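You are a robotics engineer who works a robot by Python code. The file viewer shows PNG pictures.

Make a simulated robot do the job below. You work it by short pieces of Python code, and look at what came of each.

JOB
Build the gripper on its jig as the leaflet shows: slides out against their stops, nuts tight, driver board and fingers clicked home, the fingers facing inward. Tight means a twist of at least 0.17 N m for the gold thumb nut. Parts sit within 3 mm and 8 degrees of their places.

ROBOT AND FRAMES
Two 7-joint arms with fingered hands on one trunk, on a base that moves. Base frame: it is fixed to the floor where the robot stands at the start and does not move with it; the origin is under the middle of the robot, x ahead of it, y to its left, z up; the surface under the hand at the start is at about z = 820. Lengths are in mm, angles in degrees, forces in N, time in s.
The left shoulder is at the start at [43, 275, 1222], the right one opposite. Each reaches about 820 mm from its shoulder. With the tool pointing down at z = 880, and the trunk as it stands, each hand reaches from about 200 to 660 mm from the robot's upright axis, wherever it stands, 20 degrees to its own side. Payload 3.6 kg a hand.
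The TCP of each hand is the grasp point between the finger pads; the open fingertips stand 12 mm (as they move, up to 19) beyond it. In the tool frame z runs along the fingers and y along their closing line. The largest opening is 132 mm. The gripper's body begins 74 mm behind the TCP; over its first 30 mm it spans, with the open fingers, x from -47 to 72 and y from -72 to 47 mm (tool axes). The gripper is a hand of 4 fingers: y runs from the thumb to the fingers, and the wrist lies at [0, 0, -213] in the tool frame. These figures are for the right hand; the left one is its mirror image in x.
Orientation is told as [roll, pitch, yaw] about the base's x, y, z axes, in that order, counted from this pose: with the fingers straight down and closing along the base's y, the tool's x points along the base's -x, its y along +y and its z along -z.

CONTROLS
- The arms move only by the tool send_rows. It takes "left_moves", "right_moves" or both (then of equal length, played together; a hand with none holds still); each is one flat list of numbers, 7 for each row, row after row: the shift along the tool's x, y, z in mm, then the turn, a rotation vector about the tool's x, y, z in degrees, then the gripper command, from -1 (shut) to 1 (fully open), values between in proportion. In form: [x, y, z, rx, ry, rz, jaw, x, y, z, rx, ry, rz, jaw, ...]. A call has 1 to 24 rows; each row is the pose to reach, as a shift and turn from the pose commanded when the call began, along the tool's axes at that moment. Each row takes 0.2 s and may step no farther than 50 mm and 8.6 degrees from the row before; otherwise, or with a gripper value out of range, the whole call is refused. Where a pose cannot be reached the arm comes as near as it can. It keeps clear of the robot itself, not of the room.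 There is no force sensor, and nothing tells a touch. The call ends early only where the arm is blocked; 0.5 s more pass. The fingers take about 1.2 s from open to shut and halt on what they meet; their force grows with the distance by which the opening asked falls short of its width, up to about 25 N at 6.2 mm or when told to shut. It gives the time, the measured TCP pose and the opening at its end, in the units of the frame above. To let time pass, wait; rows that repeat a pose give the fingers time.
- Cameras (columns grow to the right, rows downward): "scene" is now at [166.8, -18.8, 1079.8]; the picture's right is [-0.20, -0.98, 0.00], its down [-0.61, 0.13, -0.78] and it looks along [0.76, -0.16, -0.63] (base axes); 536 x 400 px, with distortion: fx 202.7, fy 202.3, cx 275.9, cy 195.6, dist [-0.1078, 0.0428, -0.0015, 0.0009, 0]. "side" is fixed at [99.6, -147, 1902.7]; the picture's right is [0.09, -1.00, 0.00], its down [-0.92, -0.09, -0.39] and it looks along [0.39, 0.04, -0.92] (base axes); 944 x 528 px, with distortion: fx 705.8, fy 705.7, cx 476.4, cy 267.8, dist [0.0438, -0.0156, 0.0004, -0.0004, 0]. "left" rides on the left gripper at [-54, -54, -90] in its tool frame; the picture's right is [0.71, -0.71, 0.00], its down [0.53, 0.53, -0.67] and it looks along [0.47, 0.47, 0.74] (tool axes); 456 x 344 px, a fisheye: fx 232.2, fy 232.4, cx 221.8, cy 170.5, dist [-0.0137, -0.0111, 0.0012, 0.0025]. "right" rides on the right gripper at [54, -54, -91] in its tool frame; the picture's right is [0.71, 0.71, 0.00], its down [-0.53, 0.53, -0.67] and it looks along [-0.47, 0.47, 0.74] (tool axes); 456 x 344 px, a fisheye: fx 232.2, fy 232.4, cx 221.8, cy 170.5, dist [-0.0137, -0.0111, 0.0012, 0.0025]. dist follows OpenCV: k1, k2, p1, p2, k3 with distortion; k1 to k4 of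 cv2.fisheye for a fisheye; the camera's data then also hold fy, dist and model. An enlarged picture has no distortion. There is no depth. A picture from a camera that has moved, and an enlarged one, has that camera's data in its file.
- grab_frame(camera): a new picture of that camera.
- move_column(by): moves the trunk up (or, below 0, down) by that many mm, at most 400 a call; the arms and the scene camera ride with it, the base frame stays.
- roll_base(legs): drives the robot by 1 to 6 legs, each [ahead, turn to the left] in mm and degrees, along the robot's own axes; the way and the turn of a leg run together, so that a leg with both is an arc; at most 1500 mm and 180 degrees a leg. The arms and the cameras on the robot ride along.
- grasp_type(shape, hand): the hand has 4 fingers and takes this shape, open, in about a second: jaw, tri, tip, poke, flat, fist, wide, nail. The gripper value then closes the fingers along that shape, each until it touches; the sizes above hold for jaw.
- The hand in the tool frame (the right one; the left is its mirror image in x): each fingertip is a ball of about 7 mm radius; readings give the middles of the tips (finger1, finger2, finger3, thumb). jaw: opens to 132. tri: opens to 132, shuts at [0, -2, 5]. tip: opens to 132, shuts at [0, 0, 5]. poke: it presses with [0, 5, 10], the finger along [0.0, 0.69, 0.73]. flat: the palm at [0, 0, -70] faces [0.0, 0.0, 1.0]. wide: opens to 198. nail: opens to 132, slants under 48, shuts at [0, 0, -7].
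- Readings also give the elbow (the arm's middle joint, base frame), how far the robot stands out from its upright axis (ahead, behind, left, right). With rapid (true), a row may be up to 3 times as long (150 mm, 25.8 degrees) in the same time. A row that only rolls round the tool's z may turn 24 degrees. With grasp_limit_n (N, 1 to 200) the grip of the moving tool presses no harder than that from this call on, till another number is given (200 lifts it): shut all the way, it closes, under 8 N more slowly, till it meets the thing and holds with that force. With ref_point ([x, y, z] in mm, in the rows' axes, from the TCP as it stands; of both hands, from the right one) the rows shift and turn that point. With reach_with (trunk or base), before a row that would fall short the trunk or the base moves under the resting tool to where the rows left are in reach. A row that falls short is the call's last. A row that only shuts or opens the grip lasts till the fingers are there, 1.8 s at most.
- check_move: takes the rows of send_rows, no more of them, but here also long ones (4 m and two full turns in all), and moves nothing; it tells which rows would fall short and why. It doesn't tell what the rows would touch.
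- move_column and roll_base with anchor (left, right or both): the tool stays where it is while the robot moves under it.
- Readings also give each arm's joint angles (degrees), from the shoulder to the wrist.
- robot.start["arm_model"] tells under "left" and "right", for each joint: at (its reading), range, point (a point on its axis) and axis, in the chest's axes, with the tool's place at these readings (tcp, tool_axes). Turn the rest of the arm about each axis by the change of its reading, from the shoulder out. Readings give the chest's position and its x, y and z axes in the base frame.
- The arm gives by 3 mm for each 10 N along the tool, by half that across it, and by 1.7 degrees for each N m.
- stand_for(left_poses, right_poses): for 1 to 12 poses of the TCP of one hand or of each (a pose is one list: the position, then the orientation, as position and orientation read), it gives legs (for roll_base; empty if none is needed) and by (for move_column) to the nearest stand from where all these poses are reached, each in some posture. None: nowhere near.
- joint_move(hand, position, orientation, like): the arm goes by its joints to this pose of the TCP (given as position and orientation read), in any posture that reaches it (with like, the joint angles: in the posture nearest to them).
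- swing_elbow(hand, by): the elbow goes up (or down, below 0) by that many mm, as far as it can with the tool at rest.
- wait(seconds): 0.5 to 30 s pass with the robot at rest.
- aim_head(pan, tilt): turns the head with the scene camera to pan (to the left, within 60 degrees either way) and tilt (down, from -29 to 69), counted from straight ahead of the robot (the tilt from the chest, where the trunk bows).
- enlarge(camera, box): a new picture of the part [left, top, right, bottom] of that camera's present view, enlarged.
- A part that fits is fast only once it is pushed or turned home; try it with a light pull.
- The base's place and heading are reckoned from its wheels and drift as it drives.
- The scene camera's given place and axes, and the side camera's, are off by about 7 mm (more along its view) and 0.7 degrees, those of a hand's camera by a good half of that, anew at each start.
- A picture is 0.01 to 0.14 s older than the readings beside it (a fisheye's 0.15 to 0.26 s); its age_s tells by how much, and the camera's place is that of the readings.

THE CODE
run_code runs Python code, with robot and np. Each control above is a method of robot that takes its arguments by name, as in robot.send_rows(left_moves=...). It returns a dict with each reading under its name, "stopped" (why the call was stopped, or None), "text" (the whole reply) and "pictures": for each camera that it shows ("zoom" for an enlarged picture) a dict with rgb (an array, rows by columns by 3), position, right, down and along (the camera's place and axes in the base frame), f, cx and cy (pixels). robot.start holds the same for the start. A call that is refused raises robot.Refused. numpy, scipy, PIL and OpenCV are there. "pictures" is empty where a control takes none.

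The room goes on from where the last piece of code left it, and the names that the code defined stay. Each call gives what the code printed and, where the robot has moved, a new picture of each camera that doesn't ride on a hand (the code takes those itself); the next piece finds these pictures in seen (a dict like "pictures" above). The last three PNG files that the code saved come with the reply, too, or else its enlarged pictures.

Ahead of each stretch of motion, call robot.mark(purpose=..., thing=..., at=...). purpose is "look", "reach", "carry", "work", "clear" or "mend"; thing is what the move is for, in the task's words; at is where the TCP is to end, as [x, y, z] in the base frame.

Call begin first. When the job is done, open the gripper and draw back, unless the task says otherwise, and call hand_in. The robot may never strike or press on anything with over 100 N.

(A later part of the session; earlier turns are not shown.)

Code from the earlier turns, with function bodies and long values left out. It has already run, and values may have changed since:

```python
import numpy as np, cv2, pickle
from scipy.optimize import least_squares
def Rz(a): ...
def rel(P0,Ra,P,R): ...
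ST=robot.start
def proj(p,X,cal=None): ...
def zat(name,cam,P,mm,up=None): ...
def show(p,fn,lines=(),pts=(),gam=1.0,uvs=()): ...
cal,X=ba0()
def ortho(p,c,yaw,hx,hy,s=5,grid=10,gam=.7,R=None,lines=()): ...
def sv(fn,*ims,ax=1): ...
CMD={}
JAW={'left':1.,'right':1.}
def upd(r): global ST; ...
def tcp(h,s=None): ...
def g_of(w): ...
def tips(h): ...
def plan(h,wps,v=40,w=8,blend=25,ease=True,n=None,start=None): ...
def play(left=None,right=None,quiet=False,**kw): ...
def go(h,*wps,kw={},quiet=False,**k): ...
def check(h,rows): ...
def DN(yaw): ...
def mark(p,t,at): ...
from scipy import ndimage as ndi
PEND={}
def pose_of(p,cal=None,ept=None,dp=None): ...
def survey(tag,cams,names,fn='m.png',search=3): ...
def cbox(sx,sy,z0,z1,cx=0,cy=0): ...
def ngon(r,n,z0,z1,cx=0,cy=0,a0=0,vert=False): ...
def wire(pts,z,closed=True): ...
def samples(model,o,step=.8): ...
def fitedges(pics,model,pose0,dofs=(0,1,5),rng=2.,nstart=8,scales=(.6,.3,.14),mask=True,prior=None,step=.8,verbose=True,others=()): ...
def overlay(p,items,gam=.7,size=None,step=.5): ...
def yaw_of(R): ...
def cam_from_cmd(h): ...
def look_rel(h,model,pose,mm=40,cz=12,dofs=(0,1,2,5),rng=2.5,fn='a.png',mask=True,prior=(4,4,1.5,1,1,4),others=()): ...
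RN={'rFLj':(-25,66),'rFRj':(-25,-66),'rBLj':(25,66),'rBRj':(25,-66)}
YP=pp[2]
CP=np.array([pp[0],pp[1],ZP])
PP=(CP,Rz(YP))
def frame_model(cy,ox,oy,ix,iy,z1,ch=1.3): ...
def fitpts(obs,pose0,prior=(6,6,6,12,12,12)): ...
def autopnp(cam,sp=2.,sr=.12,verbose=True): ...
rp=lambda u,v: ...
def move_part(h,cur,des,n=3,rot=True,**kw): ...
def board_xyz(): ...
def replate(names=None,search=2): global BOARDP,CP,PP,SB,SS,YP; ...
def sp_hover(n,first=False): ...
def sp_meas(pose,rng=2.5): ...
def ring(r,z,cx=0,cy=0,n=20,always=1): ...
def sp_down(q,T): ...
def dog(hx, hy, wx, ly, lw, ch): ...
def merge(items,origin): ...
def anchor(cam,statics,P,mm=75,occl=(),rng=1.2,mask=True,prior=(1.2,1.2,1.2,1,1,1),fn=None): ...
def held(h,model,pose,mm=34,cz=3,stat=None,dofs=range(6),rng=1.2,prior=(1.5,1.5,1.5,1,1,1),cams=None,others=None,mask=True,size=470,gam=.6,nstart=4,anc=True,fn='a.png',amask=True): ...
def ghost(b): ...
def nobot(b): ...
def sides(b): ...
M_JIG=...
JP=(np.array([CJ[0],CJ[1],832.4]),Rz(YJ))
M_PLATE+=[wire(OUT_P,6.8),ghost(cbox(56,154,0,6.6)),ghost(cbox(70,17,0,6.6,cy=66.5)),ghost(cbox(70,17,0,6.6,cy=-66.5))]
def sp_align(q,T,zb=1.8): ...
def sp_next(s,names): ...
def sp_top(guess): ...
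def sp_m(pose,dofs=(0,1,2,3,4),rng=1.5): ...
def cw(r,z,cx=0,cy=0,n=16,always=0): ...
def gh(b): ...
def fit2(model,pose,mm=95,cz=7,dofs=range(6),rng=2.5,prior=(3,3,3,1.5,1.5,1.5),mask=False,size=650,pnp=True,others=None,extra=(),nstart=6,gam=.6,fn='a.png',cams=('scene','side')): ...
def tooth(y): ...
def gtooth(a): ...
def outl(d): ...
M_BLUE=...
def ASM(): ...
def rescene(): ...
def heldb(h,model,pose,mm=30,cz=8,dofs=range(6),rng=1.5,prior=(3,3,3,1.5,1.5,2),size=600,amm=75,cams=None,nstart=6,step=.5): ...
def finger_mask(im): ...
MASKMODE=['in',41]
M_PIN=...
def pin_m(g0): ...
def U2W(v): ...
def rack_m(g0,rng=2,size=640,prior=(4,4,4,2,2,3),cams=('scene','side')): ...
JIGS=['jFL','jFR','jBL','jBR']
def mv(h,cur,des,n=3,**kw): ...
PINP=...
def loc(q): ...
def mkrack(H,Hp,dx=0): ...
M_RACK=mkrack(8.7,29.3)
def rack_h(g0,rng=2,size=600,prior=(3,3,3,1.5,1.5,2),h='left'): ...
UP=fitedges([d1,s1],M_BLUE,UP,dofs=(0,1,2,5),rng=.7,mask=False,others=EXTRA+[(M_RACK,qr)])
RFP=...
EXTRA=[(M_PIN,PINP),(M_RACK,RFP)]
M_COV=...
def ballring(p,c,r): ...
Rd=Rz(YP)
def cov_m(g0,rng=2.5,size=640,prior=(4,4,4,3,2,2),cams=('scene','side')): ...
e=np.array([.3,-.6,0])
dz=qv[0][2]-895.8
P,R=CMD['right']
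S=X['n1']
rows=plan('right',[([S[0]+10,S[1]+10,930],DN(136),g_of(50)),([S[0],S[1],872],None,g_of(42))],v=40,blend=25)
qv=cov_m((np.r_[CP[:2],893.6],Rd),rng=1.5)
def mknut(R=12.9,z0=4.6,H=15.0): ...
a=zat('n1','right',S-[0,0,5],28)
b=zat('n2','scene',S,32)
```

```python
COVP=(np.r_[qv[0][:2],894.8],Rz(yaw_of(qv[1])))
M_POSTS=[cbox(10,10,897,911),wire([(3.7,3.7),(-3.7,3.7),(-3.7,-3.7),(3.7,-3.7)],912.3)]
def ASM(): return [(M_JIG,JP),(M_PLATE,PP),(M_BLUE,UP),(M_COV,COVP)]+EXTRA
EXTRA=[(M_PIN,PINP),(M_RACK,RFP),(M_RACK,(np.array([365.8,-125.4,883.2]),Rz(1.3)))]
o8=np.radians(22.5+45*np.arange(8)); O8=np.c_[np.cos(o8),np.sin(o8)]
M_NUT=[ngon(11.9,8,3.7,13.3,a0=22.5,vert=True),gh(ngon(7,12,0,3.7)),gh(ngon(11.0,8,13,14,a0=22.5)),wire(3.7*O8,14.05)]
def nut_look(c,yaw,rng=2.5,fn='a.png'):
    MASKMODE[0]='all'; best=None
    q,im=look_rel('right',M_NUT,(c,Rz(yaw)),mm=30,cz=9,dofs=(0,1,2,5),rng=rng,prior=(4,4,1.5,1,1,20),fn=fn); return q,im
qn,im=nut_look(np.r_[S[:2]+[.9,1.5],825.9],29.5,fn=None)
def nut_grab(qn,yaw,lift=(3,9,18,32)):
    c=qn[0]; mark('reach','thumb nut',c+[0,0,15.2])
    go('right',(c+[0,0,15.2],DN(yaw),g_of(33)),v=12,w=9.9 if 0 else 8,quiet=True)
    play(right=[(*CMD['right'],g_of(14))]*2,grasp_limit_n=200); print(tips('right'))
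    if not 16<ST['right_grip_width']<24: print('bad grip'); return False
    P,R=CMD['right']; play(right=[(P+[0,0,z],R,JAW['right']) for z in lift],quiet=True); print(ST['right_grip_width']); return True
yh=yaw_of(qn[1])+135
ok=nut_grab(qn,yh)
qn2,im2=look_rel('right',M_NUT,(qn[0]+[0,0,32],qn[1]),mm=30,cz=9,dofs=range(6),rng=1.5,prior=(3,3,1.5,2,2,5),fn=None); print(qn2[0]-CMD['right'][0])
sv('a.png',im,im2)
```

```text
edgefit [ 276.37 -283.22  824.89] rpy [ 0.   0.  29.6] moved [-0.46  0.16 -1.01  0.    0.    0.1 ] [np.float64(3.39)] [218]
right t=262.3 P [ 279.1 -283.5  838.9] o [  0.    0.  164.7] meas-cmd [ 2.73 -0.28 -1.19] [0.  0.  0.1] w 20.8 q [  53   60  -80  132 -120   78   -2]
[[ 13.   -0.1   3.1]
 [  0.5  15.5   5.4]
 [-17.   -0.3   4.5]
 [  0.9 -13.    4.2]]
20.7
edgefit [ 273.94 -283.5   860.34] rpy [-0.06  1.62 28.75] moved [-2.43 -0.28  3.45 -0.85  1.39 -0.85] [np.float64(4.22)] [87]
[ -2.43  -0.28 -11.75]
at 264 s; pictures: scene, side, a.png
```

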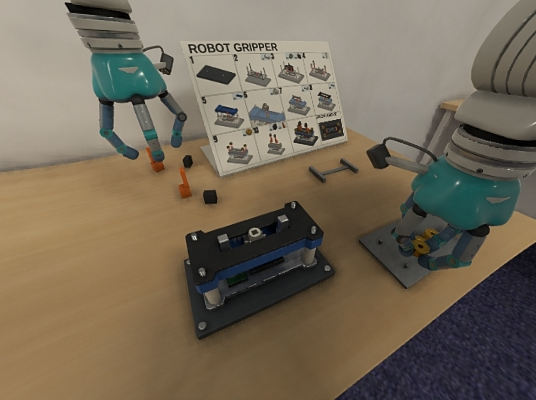

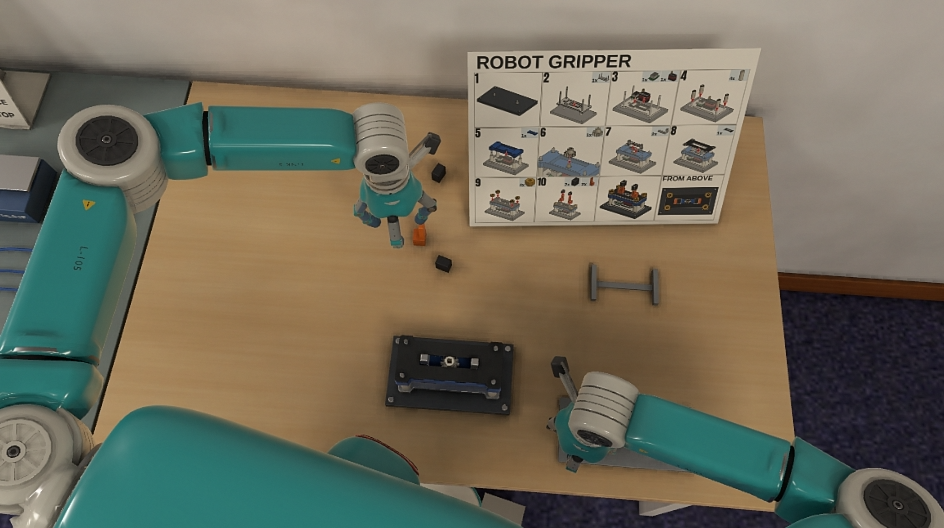

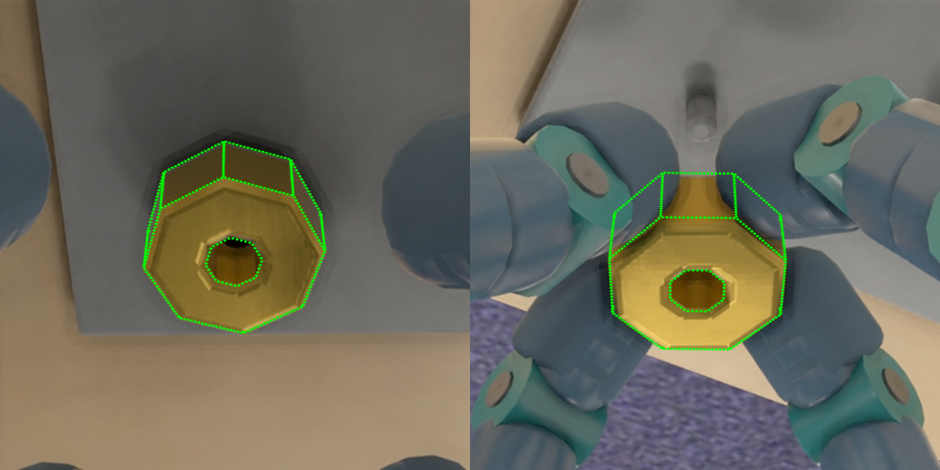

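```python
T=X['rFRj']; P,R=CMD['right']; yh0=yaw_of(R@DN(0).T); Rn=DN(190); off=Rz(190-yh)@np.array([-2.0,-.2,-12.7]); Pn=T+[0,0,6]-off-[2,0,0]
mark('carry','thumb nut',T+[0,0,10])
go('right',([290,-260,925],DN(172)),([Pn[0]-3,Pn[1]-8,940],Rn),(Pn,Rn),v=36,blend=25); print(tips('right'))
def nut_m(g0,rng=2.5,size=600,prior=(4,4,3,2,2,8),h='right',dofs=range(6)):
    MASKMODE[:]=['all',0]
    rescene()
    survey('s',[h],JIGS+list(RN),search=4,fn=None); autopnp(h)
    anchor(h,ASM(),np.r_[g0[0][:2]*.6+CP[:2]*.4,895],mm=70,occl=[(M_NUT,g0)],mask=True,rng=2,prior=(2,2,2,1,1,1),fn='b.png')
    Ps=[zat('k_'+k,k,g0[0]+[0,0,5],26 if k==h else 34) for k in ('scene',h)]
    q=fitedges(Ps,M_NUT,g0,dofs=dofs,rng=rng,prior=prior,others=ASM(),step=.5,nstart=8)
    ims=[overlay(p,[(M_NUT,q),(merge(ASM(),CP),(CP,np.eye(3)))],gam=.6,size=size,step=.5) for p in Ps]
    sv('a.png',*ims); print('offset',q[0]-T); return q
qn=nut_m((tcp('right')[0]+off,Rz(28.75+190-yh)))
print(ST['right joints allow a turn about the tool\'s z of'])
P,R=CMD['right']
check('right',[(P,DN(y),JAW['right']) for y in np.arange(190,-1,-19)])
check('right',[(P,DN(y),JAW['right']) for y in np.arange(190,345,15)])
```

```text
right t=265.5 P [ 344.  -153.   923.4] o [  -0.1    0.3 -169.9] meas-cmd [ 2.68  0.79 -1.25] [ 0.15 -0.28  0.1 ] w 20.7 q [  72   37  -76  121 -104   88  -14]
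[[ 13.   -0.1   3.1]
 [  0.5  15.5   5.4]
 [-16.2   0.4   3.4]
 [  0.9 -13.    4.2]]
pnp scene dp [-0.17  0.14  0.09 -0.01  0.    0.01] +- [0.22 0.2  0.21] used {'jFL': 0.4, 'jFR': 0.2, 'jBL': 0.2, 'rFLj': 0.5, 'rBLj': 0.1}
pnp right dp [-2.79  0.62  2.65  0.07 -0.02  0.02] +- [0.26 0.74 1.09] used {'jBR': 0.6, 'rBRj': 0.6}
   true tcp [ 344.02 -154.16  924.47] -cmd [ 2.7  -0.37 -0.18]
anchor right shift [-0.13 -0.14  0.11] ('true-cmd', array([ 2.57, -0.51, -0.06]))
edgefit [ 341.93 -154.78  912.68] rpy [ 2.45 -2.49 53.82] moved [-0.35 -0.74  1.98  3.46  0.52 -0.28] [np.float64(2.56), np.float64(3.66)] [205, 154]
offset [0.34 0.05 6.73]
[190.0, -160.0]
right 11 rows: right hand would fall short: row 11 (row 11: joint 7 at its end (1 is at the shoulder); short by 2.0 mm and 6.0 degrees; another posture of the arm reaches the last pose; with reach_with the robot looks for a place from which the rows are in reach)
right 11 rows: every row is in reach
at 265 s; pictures: scene, side, b.png, a.png
```

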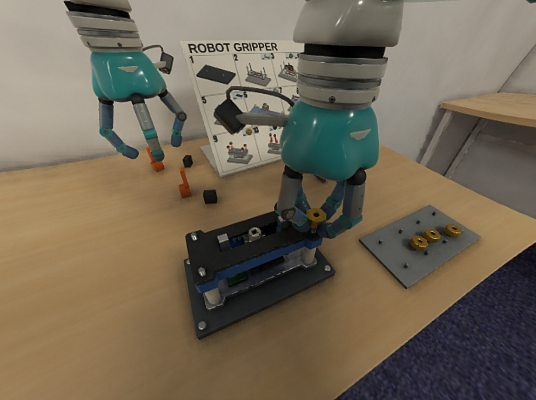

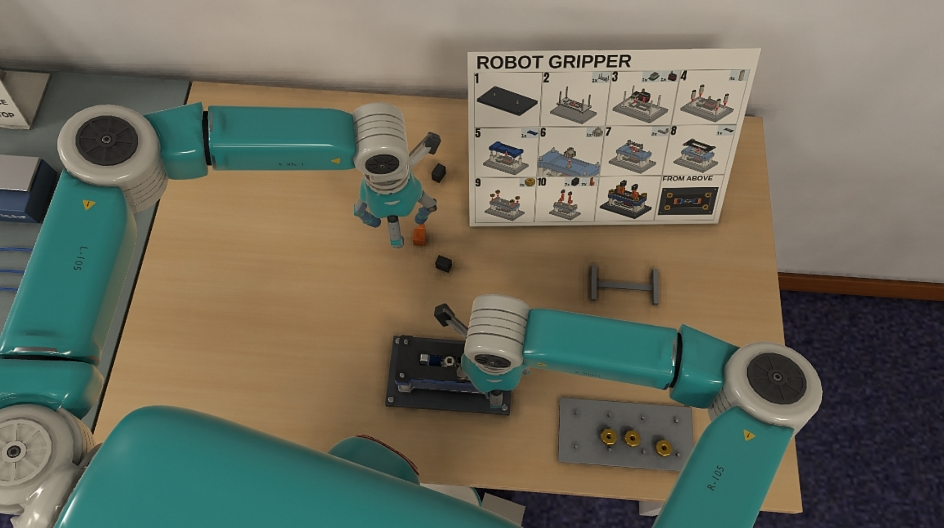

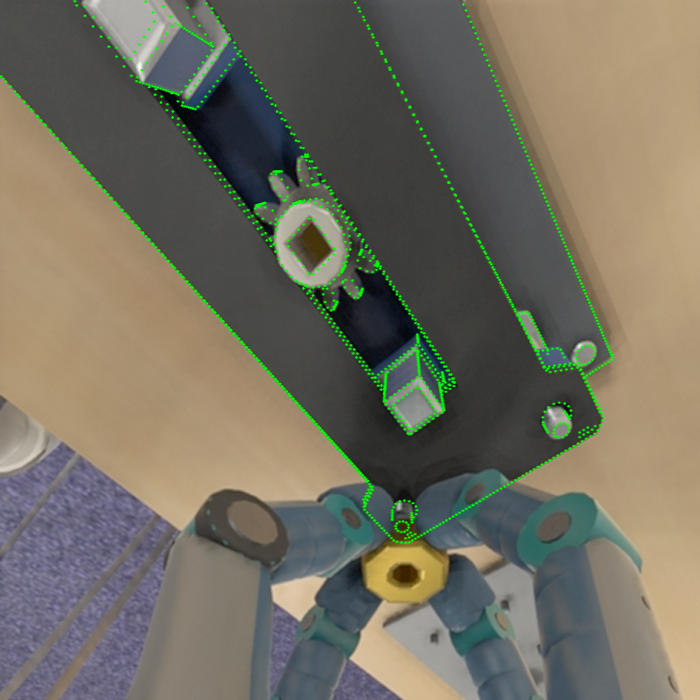

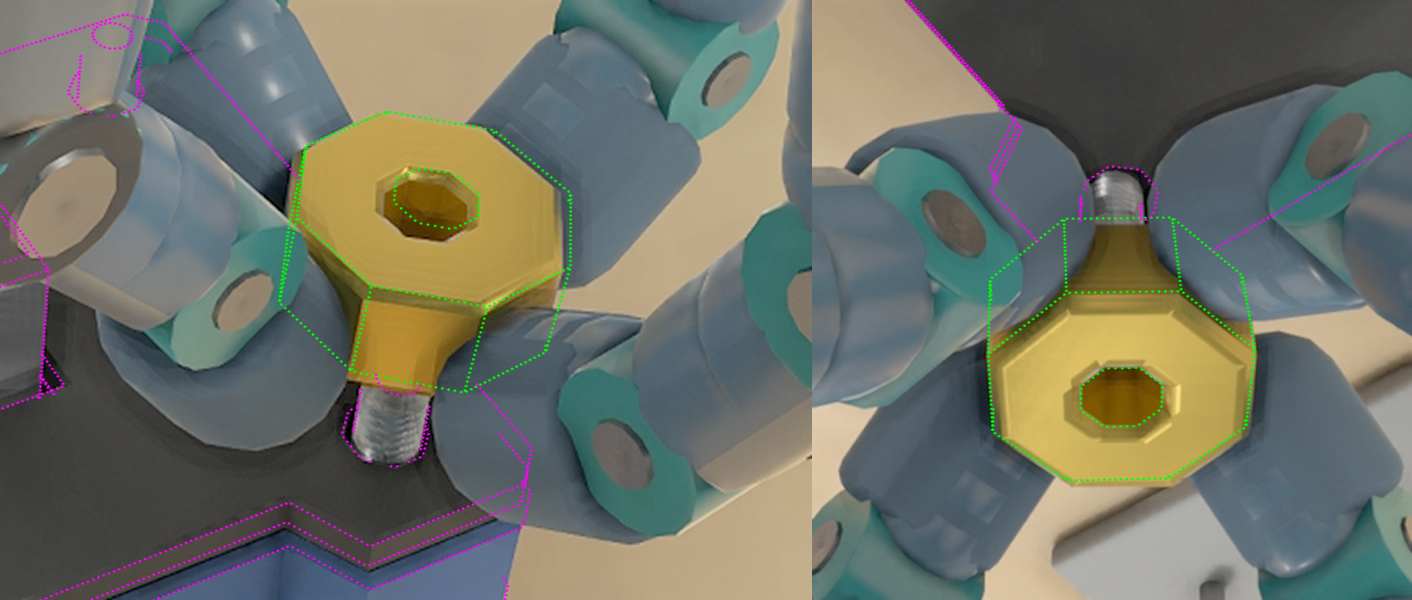

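```python
M_NUT=[ngon(11.9,8,3.0,13.3,a0=22.5,vert=True),gh(ngon(7,12,0,3.0)),gh(ngon(11.0,8,13,13.2,a0=22.5)),wire(3.6*O8,13.3)]
qn=nut_m((qn[0],Rz(54)),rng=1,dofs=(0,1,2,5))
P,R=CMD['right']; e=np.r_[(T-qn[0])[:2]*.7,0]; dz=qn[0][2]-T[2]+3.5
play(right=[(P+e-[0,0,z],R,JAW['right']) for z in (2.5,dz-4.5,dz-2,dz)]); print(tips('right'))
qn=nut_m((T-[0,0,2.5],Rz(54)),rng=2,dofs=(0,1,2,5))
```

```text
pnp scene dp [-0.12  0.14  0.09 -0.01  0.01  0.01] +- [0.22 0.2  0.21] used {'jFL': 0.3, 'jFR': 0.2, 'jBL': 0.3, 'rFLj': 0.3, 'rBLj': 0.2}
pnp right dp [-2.93  0.49  1.99 -0.03 -0.12  0.02] +- [0.26 0.75 1.08] used {'jBR': 0.9, 'rBRj': 0.9}
   true tcp [ 344.02 -154.46  923.86] -cmd [ 2.71 -0.67 -0.79]
anchor right shift [-0.23  0.33  0.87] ('true-cmd', array([ 2.48, -0.34,  0.08]))
edgefit [ 341.88 -155.56  913.15] rpy [ 0.    0.   51.46] moved [-0.06 -0.77  0.47  0.    0.   -2.54] [np.float64(2.69), np.float64(4.11)] [204, 196]
offset [ 0.28 -0.73  7.2 ]
right t=266.8 P [ 343.3 -152.5  915.1] o [  -0.1    0.3 -170. ] meas-cmd [2.18 0.78 1.15] [ 0.15 -0.28  0.  ] w 20.8 q [  72   37  -77  121 -105   87  -14]
[[ 13.   -0.1   3.1]
 [  0.3  15.7   4.2]
 [-16.2   0.4   3.4]
 [  0.9 -13.    4.2]]
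pnp scene dp [-0.09  0.08  0.13 -0.01 -0.01  0.02] +- [0.21 0.2  0.2 ] used {'jFL': 0.1, 'jFR': 0.4, 'jBL': 0.5, 'jBR': 0.9, 'rFLj': 0.1, 'rBLj': 0.2}
pnp right dp [-1.52  0.94  0.72 -0.   -0.05  0.01] +- [0.25 0.74 0.96] used {'jBR': 0.4, 'rBRj': 0.4}
   true tcp [ 343.51 -153.48  914.95] -cmd [ 2.39 -0.2   1.  ]
anchor right shift [-0.01 -0.08  0.19] ('true-cmd', array([ 2.38, -0.28,  1.19]))
edgefit [ 341.67 -155.02  903.65] rpy [ 0.    0.   54.96] moved [ 0.08 -0.19  0.2   0.    0.    0.96] [np.float64(4.62), np.float64(4.57)] [225, 215]
offset [ 0.08 -0.19 -2.3 ]
at 267 s; pictures: scene, side, b.png, a.png
```

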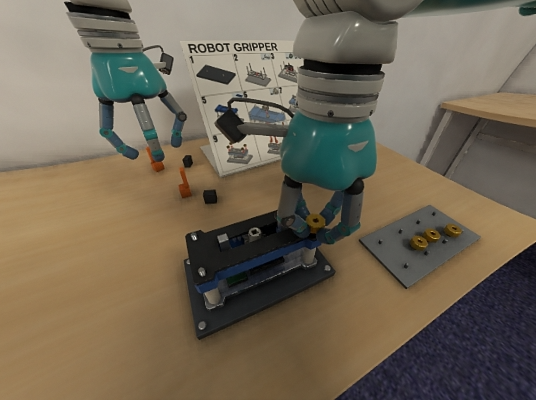

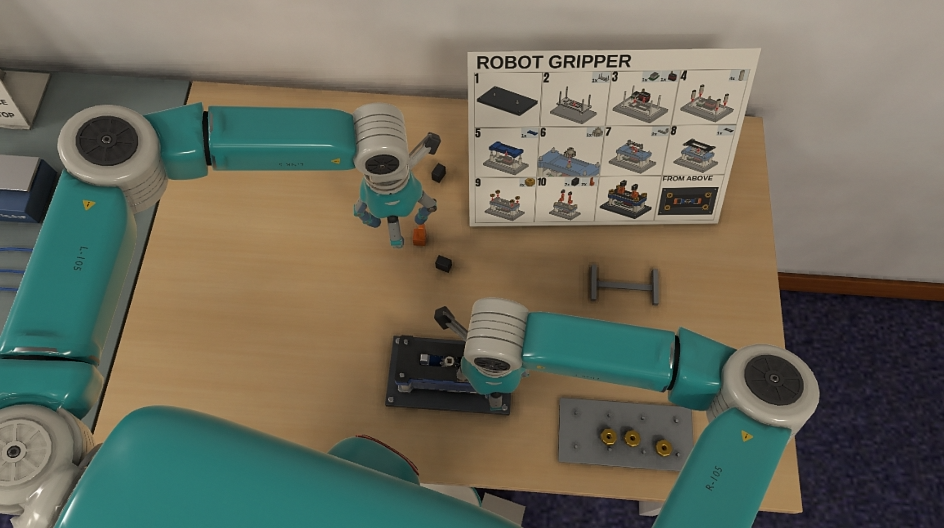

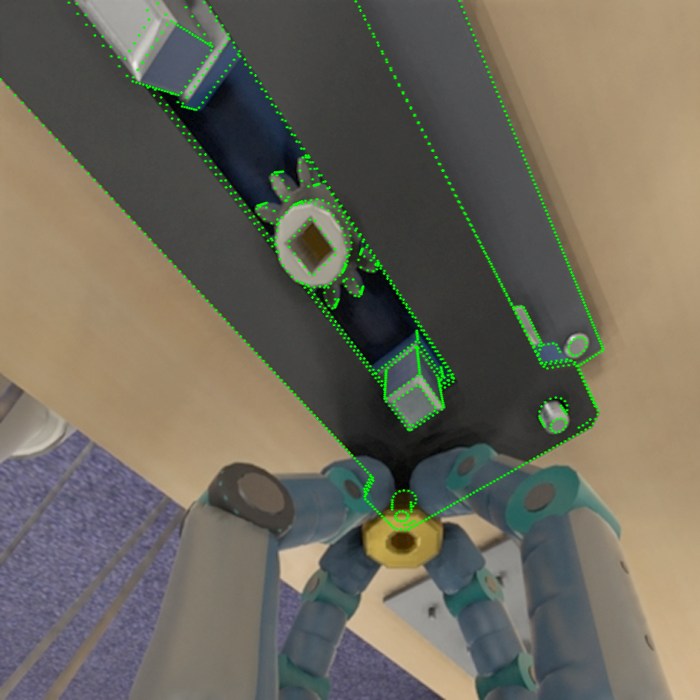

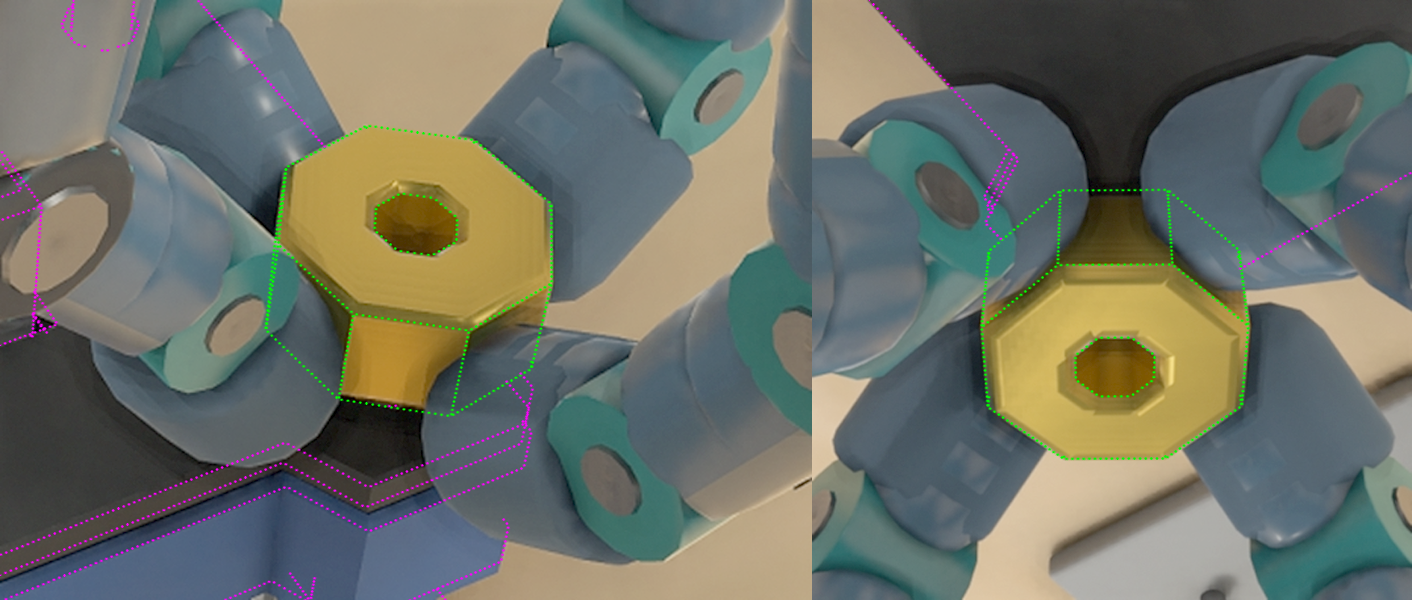

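```python
def hyaw(R): return yaw_of(R@DN(0).T)
def screw(ang,dz,off=(0,0),step=20,jaw=None,h='right',quiet=False,**kw):
    """turn clockwise (seen from above) by ang about the axis at TCP+off, sinking by dz"""
    P,R=CMD[h]; C=P+np.r_[off,0]; n=int(np.ceil(abs(ang)/step+.9)); w=np.ones(n); w[0]=.6; w[-1]=.5; s=np.cumsum(w)/w.sum()
    rows=[(C+Rz(-ang*t)@(P-C)-[0,0,dz*t],Rz(-ang*t)@R,JAW[h] if jaw is None else jaw) for t in s]
    return play(**{h:rows},quiet=quiet,**kw)
mark('work','thumb nut',CMD['right'][0]-[0,0,2])
try:
    screw(180,2.0,off=(-1.8,-1.5))
except robot.Refused as e: print('refused',e)
print(tips('right'))
qn=nut_m((T-[0,0,3.5],Rz(54)),rng=2,dofs=(0,1,2,5))
```

```text
right t=269.3 P [ 340.5 -156.3  913.5] o [ 0.1 -0.5 10. ] meas-cmd [ 2.98 -0.02  1.55] [ 0.19 -0.48  0.  ] w 21.3 q [  56   32  -62  122 -114  104  160]
[[ 13.   -0.1   3.1]
 [  0.3  15.7   4.2]
 [-16.2   0.4   3.4]
 [  0.1 -13.    3. ]]
pnp scene dp [ 0.2   0.08 -0.02  0.03  0.05  0.  ] +- [0.21 0.2  0.2 ] used {'jFL': 0.7, 'jFR': 1.6, 'jBL': 0.3, 'jBR': 2.9, 'rFLj': 0.7, 'rBLj': 1.3}
pnp right dp [-0.14  0.8   1.78 -0.13 -0.11  0.18] +- [0.38 0.34 0.27] used {'jFR': 1.2, 'rBRj': 1.1}
   true tcp [ 338.91 -156.3   914.73] -cmd [ 1.39 -0.02  2.78]
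anchor right shift [-0.47  1.48 -1.27] ('true-cmd', array([0.92, 1.46, 1.51]))
edgefit [ 340.6  -154.16  903.97] rpy [ 0.    0.   55.61] moved [-1.    0.67  1.52  0.    0.    1.61] [np.float64(4.81), np.float64(2.72)] [245, 168]
offset [-1.    0.67 -1.98]
at 269 s; pictures: scene, side, b.png, a.png
```

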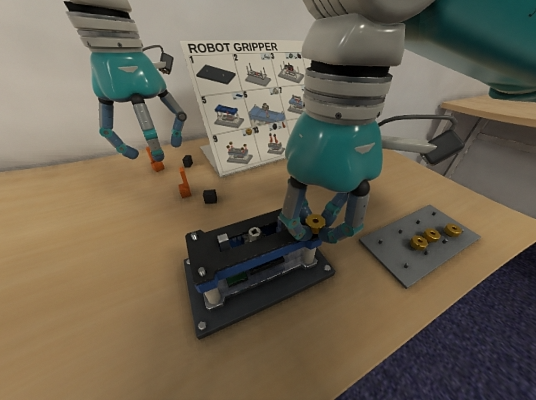

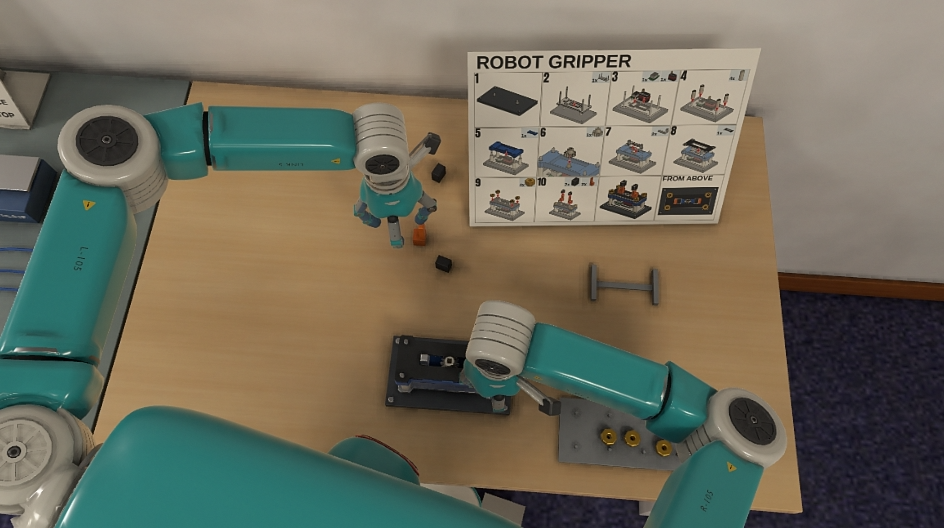

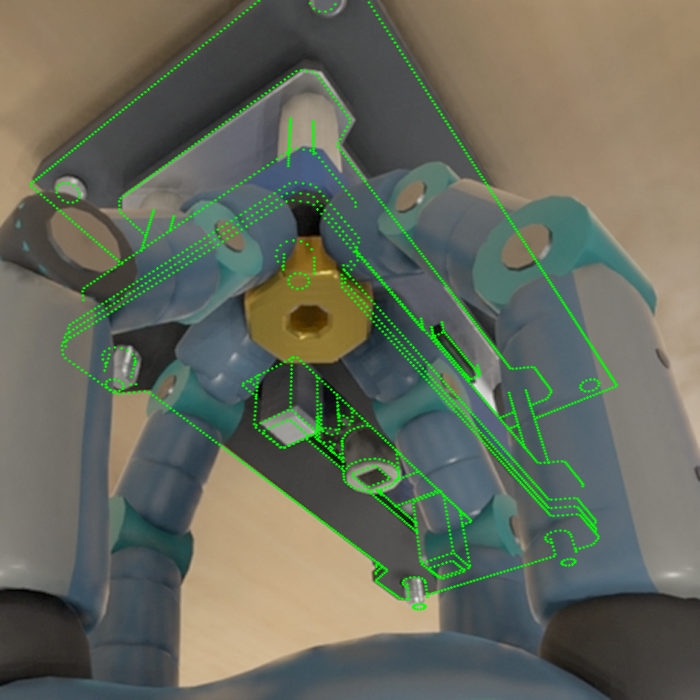

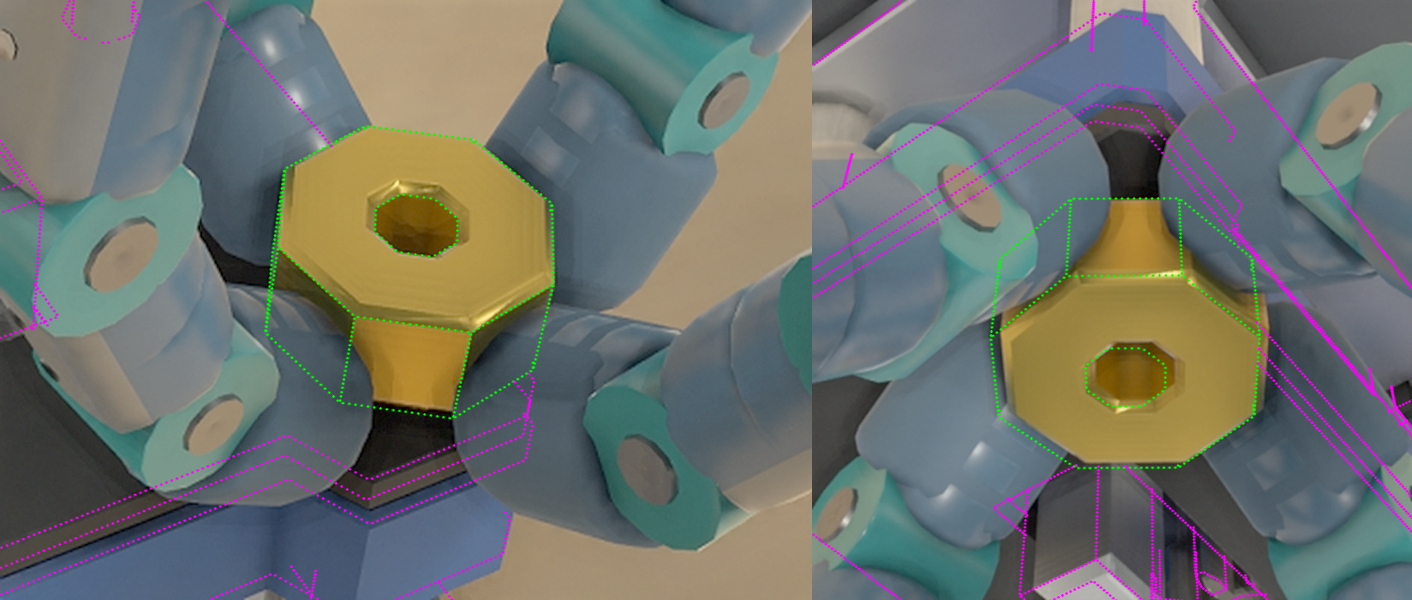

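```python
def nut_z(T,z0,yaw=None,fn='a.png',rng=2.0,size=480):
    MASKMODE[:]=['all',0]
    survey('s',['scene'],JIGS,search=1.5,fn=None); autopnp('scene',verbose=False)
    p=zat('k_scene','scene',np.r_[T[:2],z0+6],30); o,_=pose_of(p); a=np.degrees(np.arctan2(T[1]-o[1],T[0]-o[0]))
    best=[]
    for y in ([yaw] if yaw is not None else (0,15,30)):
        q=fitedges([p],M_NUT,(np.r_[T[:2],z0],Rz(y)),dofs=(0,1,2,5),rng=rng,prior=(.25,.25,5,1,1,30),others=ASM(),step=.5,nstart=6,verbose=False); best.append(q)
    def scr(q):
        pts,tg=samples(M_NUT,q[1].T@(o-q[0]),.5); uv=proj(p,pts@q[1].T+q[0]); g=cv2.GaussianBlur(p['rgb'].astype(np.float32),(0,0),1.5)
        G=np.hypot(cv2.Sobel(g,cv2.CV_32F,1,0),cv2.Sobel(g,cv2.CV_32F,0,1)).mean(2); return np.sqrt(ndi.map_coordinates(G,[uv[:,1],uv[:,0]],order=1)).mean()
    q=max(best,key=scr)
    print('nut z %.2f'%q[0][2],'xy off',(q[0]-T)[:2],'yaw%%45 %.1f'%(yaw_of(q[1])%45),'hand yaw%%45 %.1f'%(hyaw(CMD['right'][1])%45),'cmd z %.1f'%CMD['right'][0][2])
    im=overlay(p,[(M_NUT,q)],gam=.6,size=size,step=.7)
    if fn: sv(fn,im)
    return q,im
qn,im=nut_z(T,902.6,55)
```

```text
nut z 903.89 xy off [-1.02  0.51] yaw%45 10.5 hand yaw%45 10.0 cmd z 911.9
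at 269 s; pictures: a.png
```

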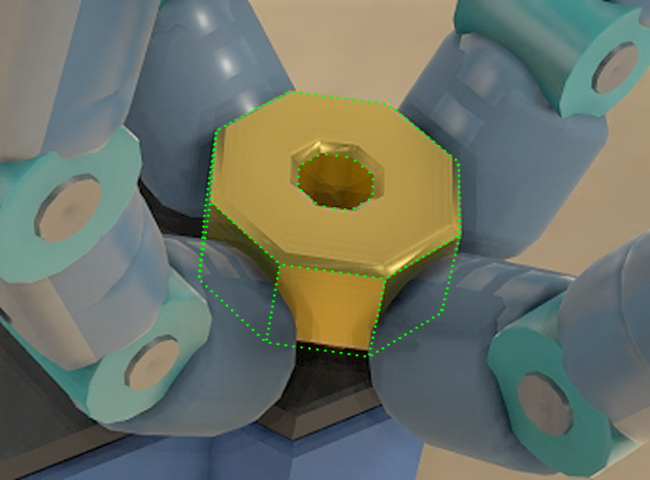

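```python
def nut_z(T,z0,yaw=None,fn='a.png',rng=2.0,size=480):
    MASKMODE[:]=['all',0]
    survey('s',['scene'],JIGS,search=1.5,fn=None); autopnp('scene',verbose=False)
    p=zat('k_scene','scene',np.r_[T[:2],z0+6],30); o,_=pose_of(p); best=[]
    for y in ([yaw] if yaw is not None else (0,15,30)):
        best.append(fitedges([p],M_NUT,(np.r_[T[:2],z0],Rz(y)),dofs=(0,1,2,5),rng=rng,prior=(.5,.5,5,1,1,30),others=ASM(),step=.5,nstart=6,verbose=False))
    def scr(q):
        pts,tg=samples(M_NUT,q[1].T@(o-q[0]),.5); uv=proj(p,pts@q[1].T+q[0]); g=cv2.GaussianBlur(p['rgb'].astype(np.float32),(0,0),1.5)
        G=np.hypot(cv2.Sobel(g,cv2.CV_32F,1,0),cv2.Sobel(g,cv2.CV_32F,0,1)).mean(2); return np.sqrt(ndi.map_coordinates(G,[uv[:,1],uv[:,0]],order=1)).mean()
    q=max(best,key=scr); top=q[0]+[0,0,13.3]; v=top-o; k=((T-o)[:2]@v[:2])/(v[:2]@v[:2]); c=o+k*v-[0,0,13.3]
    y=yaw_of(q[1])%45
    print('nut z %.2f'%c[2],'side off %.2f'%np.linalg.norm((c-T)[:2]),'yaw%%45 %.1f'%y,'hand yaw%%45 %.1f'%(hyaw(CMD['right'][1])%45),'cmd z %.1f'%CMD['right'][0][2])
    im=overlay(p,[(M_NUT,q)],gam=.6,size=size,step=.7)
    if fn: sv(fn,im)
    return c[2],y,im
def rewind(T,zn,ang=315,err=(2.2,-.2,0),gh_=15.2,h='right',w=31):
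    P,R=CMD[h]; Pn=np.r_[T[:2],zn+gh_]-err
    play(**{h:[(P,R,g_of(w))]},quiet=True,grasp_limit_n=200)
    n=int(np.ceil(ang/23.5+.9)); wt=np.ones(n); wt[0]=.5; wt[-1]=.55; s=np.cumsum(wt)/wt.sum(); rows=[]
    for i,t in enumerate(s):
        k=min(1,(i+1)/3); up=4.5*min(1,(i+1)/2,(n-1-i)/2)
        rows.append((P+(Pn-P)*k+[0,0,up],Rz(ang*t)@R,g_of(w)))
    play(**{h:rows},quiet=True)
    play(**{h:[(*CMD[h],g_of(14))]*2}); print(tips(h))
mark('work','thumb nut',np.r_[T[:2],916])
try:
    rewind(T,902.7)
    z,y,im1=nut_z(T,902.7,fn=None)
    screw(315,2.4,step=23); print(tips('right'))
    z,y,im2=nut_z(T,z-1.7,fn=None); sv('a.png',im1,im2)
except robot.Refused as e: print('refused',e)
```

```text
refused row 1 steps farther than a row can; nothing moved
at 271 s; pictures: scene, side
```

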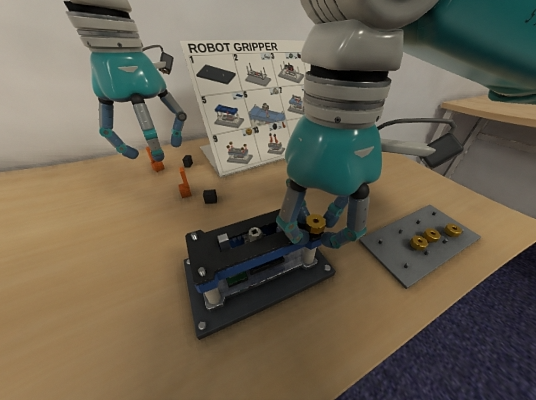

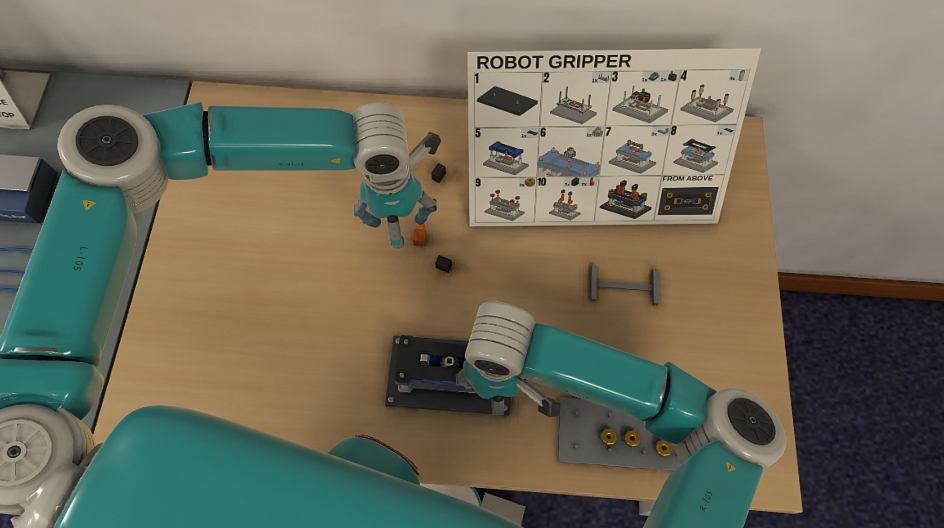

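```python
def flat(h,rows):
    P0,Ra=CMD[h]; out=[]; prev=np.zeros(3)
    for P,R,g in rows:
        r=rel(P0,Ra,P,R); a=np.linalg.norm(r[3:])
        if a>1e-6:
            u=r[3:]/a; r[3:]=min((u*(a+k) for k in (0,-360,360)),key=lambda v:np.linalg.norm(v-prev))
        prev=r[3:].copy(); out+=[float(x) for x in r]+[float(np.clip(g,-1,1))]
    return out
def rewind(T,zn,ang=315,err=(2.2,-.2,0),gh_=15.2,h='right',w=31,opened=False,close=14):
    P,R=CMD[h]; Pn=np.r_[T[:2],zn+gh_]-err; up=Pn+[0,0,4]
    if not opened: play(**{h:[(P,R,g_of(w))]},quiet=True,grasp_limit_n=200)
    n=int(np.ceil((ang-16)/23.5)); rows=[(up,Rz(8)@R,g_of(w))]+[(up,Rz(8+(ang-16)*(i+1)/n)@R,g_of(w)) for i in range(n)]+[(Pn,Rz(ang)@R,g_of(w))]
    play(**{h:rows},quiet=True)
    play(**{h:[(*CMD[h],g_of(close))]*2}); print(tips(h))
try:
    rewind(T,902.7,opened=True)
    z,y,im1=nut_z(T,902.7,fn=None)
    screw(315,2.4,step=23); print(tips('right'))
    z,y,im2=nut_z(T,z-1.7,fn=None); sv('a.png',im1,im2)
except robot.Refused as e: print('refused',e)
```

```text
right t=275.4 P [ 341.2 -153.3  917.3] o [  0.4  -0.2 -35. ] meas-cmd [ 1.8   1.33 -0.6 ] [ 0.21 -0.39  0.  ] w 21.0 q [  83   38  -89  122 -100   75 -146]
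[[ 13.2   0.4   4.1]
 [ -0.5  13.8   3.6]
 [-15.4  -0.5   4.9]
 [ -0.2 -14.8   3.9]]
nut z 903.05 side off 0.13 yaw%45 9.7 hand yaw%45 10.0 cmd z 917.9
right t=278.9 P [ 341.4 -155.4  915.5] o [ 0.2 -0.2  9.9] meas-cmd [ 2.   -0.77 -0.  ] [ 0.23 -0.16 -0.1 ] w 21.3 q [  58   32  -63  121 -112  102  161]
[[ 13.2   0.4   4.1]
 [ -0.5  13.8   3.6]
 [-15.4  -0.5   4.9]
 [ -0.3 -16.1   4.2]]
nut z 902.47 side off 0.32 yaw%45 10.6 hand yaw%45 10.0 cmd z 915.5
at 279 s; pictures: scene, side, a.png
```

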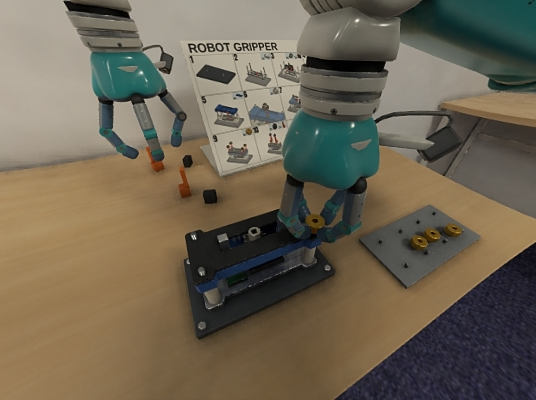

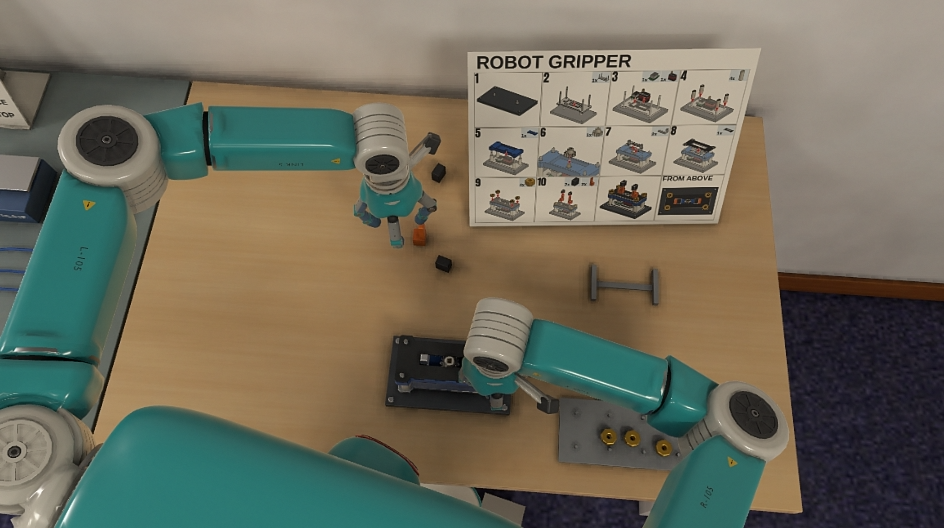

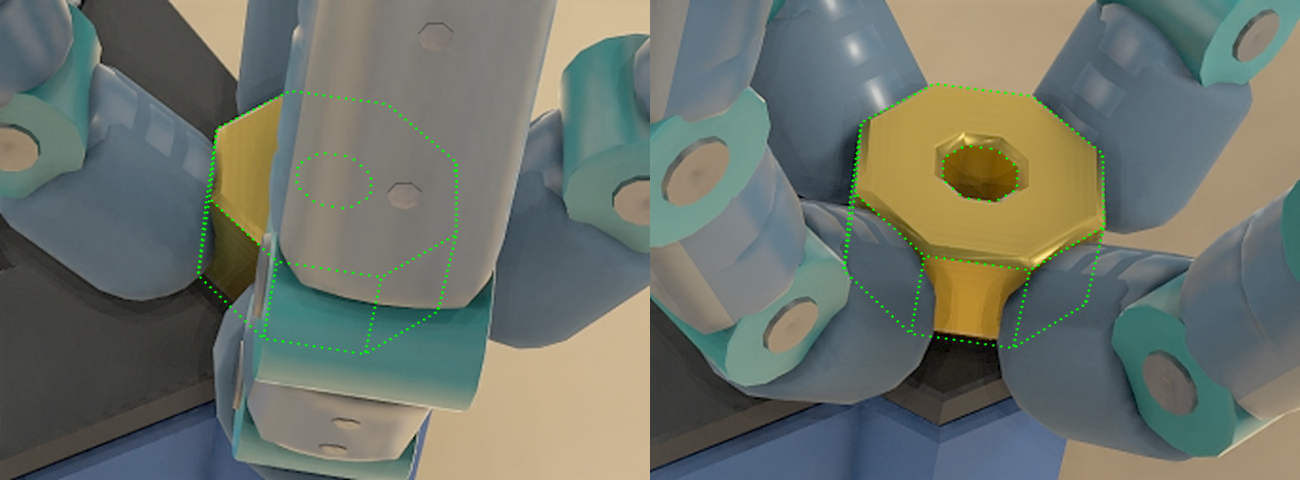

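```python
def replate2(names):
    global CP,YP,PP
    survey('s',['scene'],JIGS,search=1.5,fn=None); autopnp('scene',verbose=False)
    survey('s',['scene','side'],names,search=1.6,fn=None); L=list(PEND.values())
    f=lambda x:np.r_[np.concatenate([Rz(x[2])[:2,:2]@np.array(RN[v[1]],float)+x[:2]-v[3][:2] for v in L]),.15*(x[0]-364.9),.15*(x[1]+88.2),.15*(x[2]-1.35)]
    s=least_squares(f,[CP[0],CP[1],YP],loss='cauchy',f_scale=.2); print('plate',s.x,'res',np.linalg.norm(s.fun[:-3].reshape(-1,2),axis=1))
    CP=np.r_[s.x[:2],CP[2]]; YP=s.x[2]; PP=(CP,Rz(YP))
    for n,v in RN.items(): X[n]=CP+Rz(YP)@np.array([v[0],v[1],73.3])
FREE=['rFLj','rBLj','rBRj']
replate2(FREE); T=X['rFRj']; z,y,im1=nut_z(T,902.4,yaw=10,fn=None)
mark('work','thumb nut',np.r_[T[:2],915])
rewind(T,z,err=(2.0,-.2,0),gh_=14.6)
screw(315,1.3,step=23); print(tips('right'))
replate2(FREE); T=X['rFRj']; z,y,im2=nut_z(T,z-.9,fn=None); sv('a.png',im1,im2)
```

```text
plate [365.19 -88.12   1.52] res [0.05 0.06 2.33 0.02 0.3  1.42]
nut z 902.45 side off 0.07 yaw%45 10.6 hand yaw%45 10.0 cmd z 915.5
right t=285.2 P [ 341.6 -155.1  916.1] o [  0.1  -0.1 -34.8] meas-cmd [ 1.66 -0.54 -0.95] [ 0.02 -0.14  0.2 ] w 21.3 q [  83   38  -88  122 -100   76 -147]
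[[ 14.3  -0.1   4.1]
 [ -0.3  15.1   5.2]
 [-15.    0.3   5.1]
 [  0.3 -15.4   4. ]]
right t=288.7 P [ 342.  -154.9  915.6] o [ 0.   0.1 10. ] meas-cmd [ 2.06 -0.34 -0.15] [-0.02  0.1  -0.  ] w 20.7 q [  57   31  -62  121 -113  104  160]
[[ 14.3  -0.1   4.1]
 [  0.5  14.9   3.1]
 [-15.    0.3   5.1]
 [  0.3 -15.4   4. ]]
plate [365.13 -88.     1.34] res [0.03 0.1  2.07 0.1  0.29 0.09]
nut z 901.86 side off 0.01 yaw%45 10.7 hand yaw%45 10.0 cmd z 915.8
at 289 s; pictures: scene, side, a.png
```

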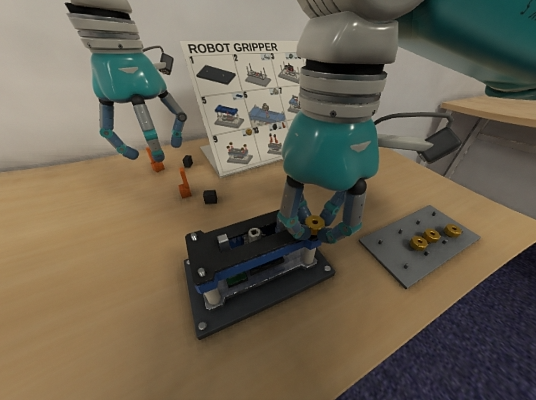

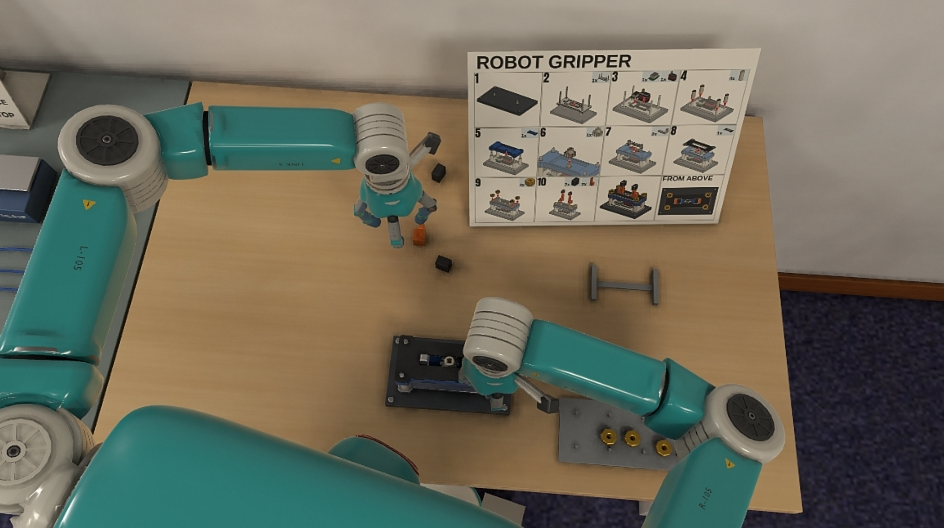

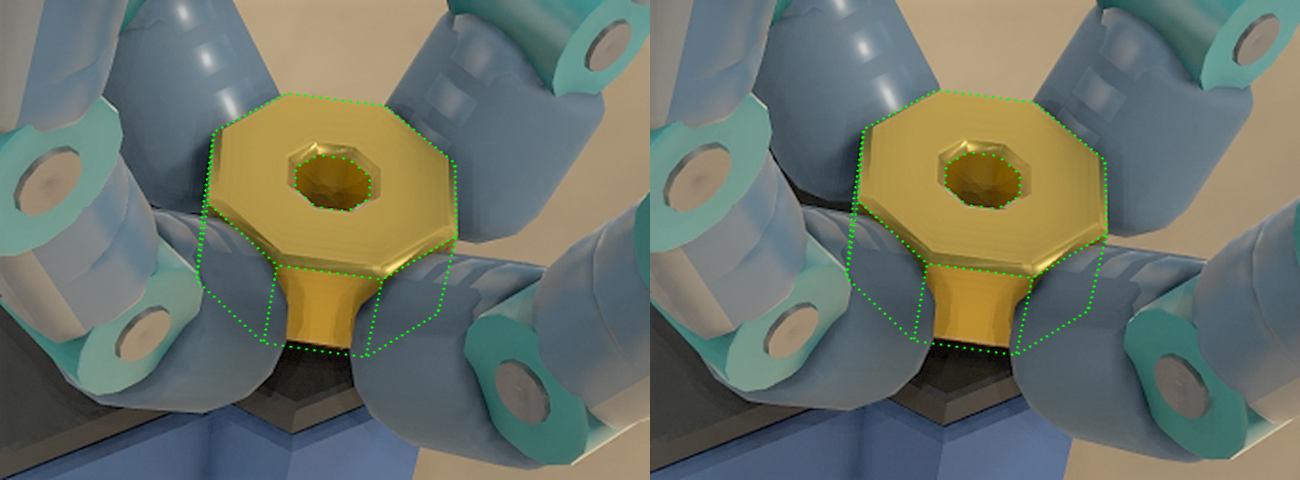

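```python
def rewind(T,zn,ang=315,err=(2.0,-.2,0),gh_=14.6,h='right',w=31,opened=False,close=14):
    P,R=CMD[h]; Pn=np.r_[T[:2],zn+gh_]-err; up=Pn+[0,0,4]
    if not opened: play(**{h:[(P,R,g_of(w))]},quiet=True,grasp_limit_n=200)
    n=int(np.ceil((ang-16)/23.5)); rows=[(up,Rz(8)@R,g_of(w))]+[(up,Rz(8+(ang-16)*(i+1)/n)@R,g_of(w)) for i in range(n)]+[(Pn,Rz(ang)@R,g_of(w)),(Pn,Rz(ang)@R,g_of(close))]
    play(**{h:rows},quiet=True)
def lag(y): return (y-hyaw(CMD['right'][1])+22.5)%45-22.5
def strokes(rod,z,nmax,zstop=-1,**kw):
    ims=[]
    for i in range(nmax):
        T=X[rod]; mark('work','thumb nut',np.r_[T[:2],z+14])
        rewind(T,z,**kw); w0=ST['right_grip_width']
        if not 16<w0<25: print('grip',w0); break
        screw(315,1.0,step=23)
        replate2(FREE); z2,y,im=nut_z(X[rod],z-.6,fn=None); ims.append(im[:,85:565]); d=z-z2; z=z2
        print('  sank %.2f lag %.1f'%(d,lag(y)),tips('right').round(0).tolist())
        if d<.3 or abs(lag(y))>3 or z<zstop: break
    if ims: sv('a.png',*ims[-4:])
    return z,y
z,y=strokes('rFRj',z,3)
```

```text
right t=298.4 P [ 342.  -154.6  915.4] o [ 0.   0.2 10.2] meas-cmd [ 2.31 -0.23 -0.06] [-0.04  0.2   0.2 ] w 18.8 q [  58   32  -64  121 -112  102  161]
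plate [364.4  -87.78   0.71] res [0.07 0.15 1.5  0.05 0.46 0.77]
nut z 901.21 side off 0.39 yaw%45 6.8 hand yaw%45 10.0 cmd z 915.5
  sank 0.65 lag -3.2 [[15.0, -0.0, 5.0], [1.0, 15.0, 4.0], [-16.0, 0.0, 5.0], [1.0, -14.0, 6.0]]
at 298 s; pictures: scene, side, a.png
```

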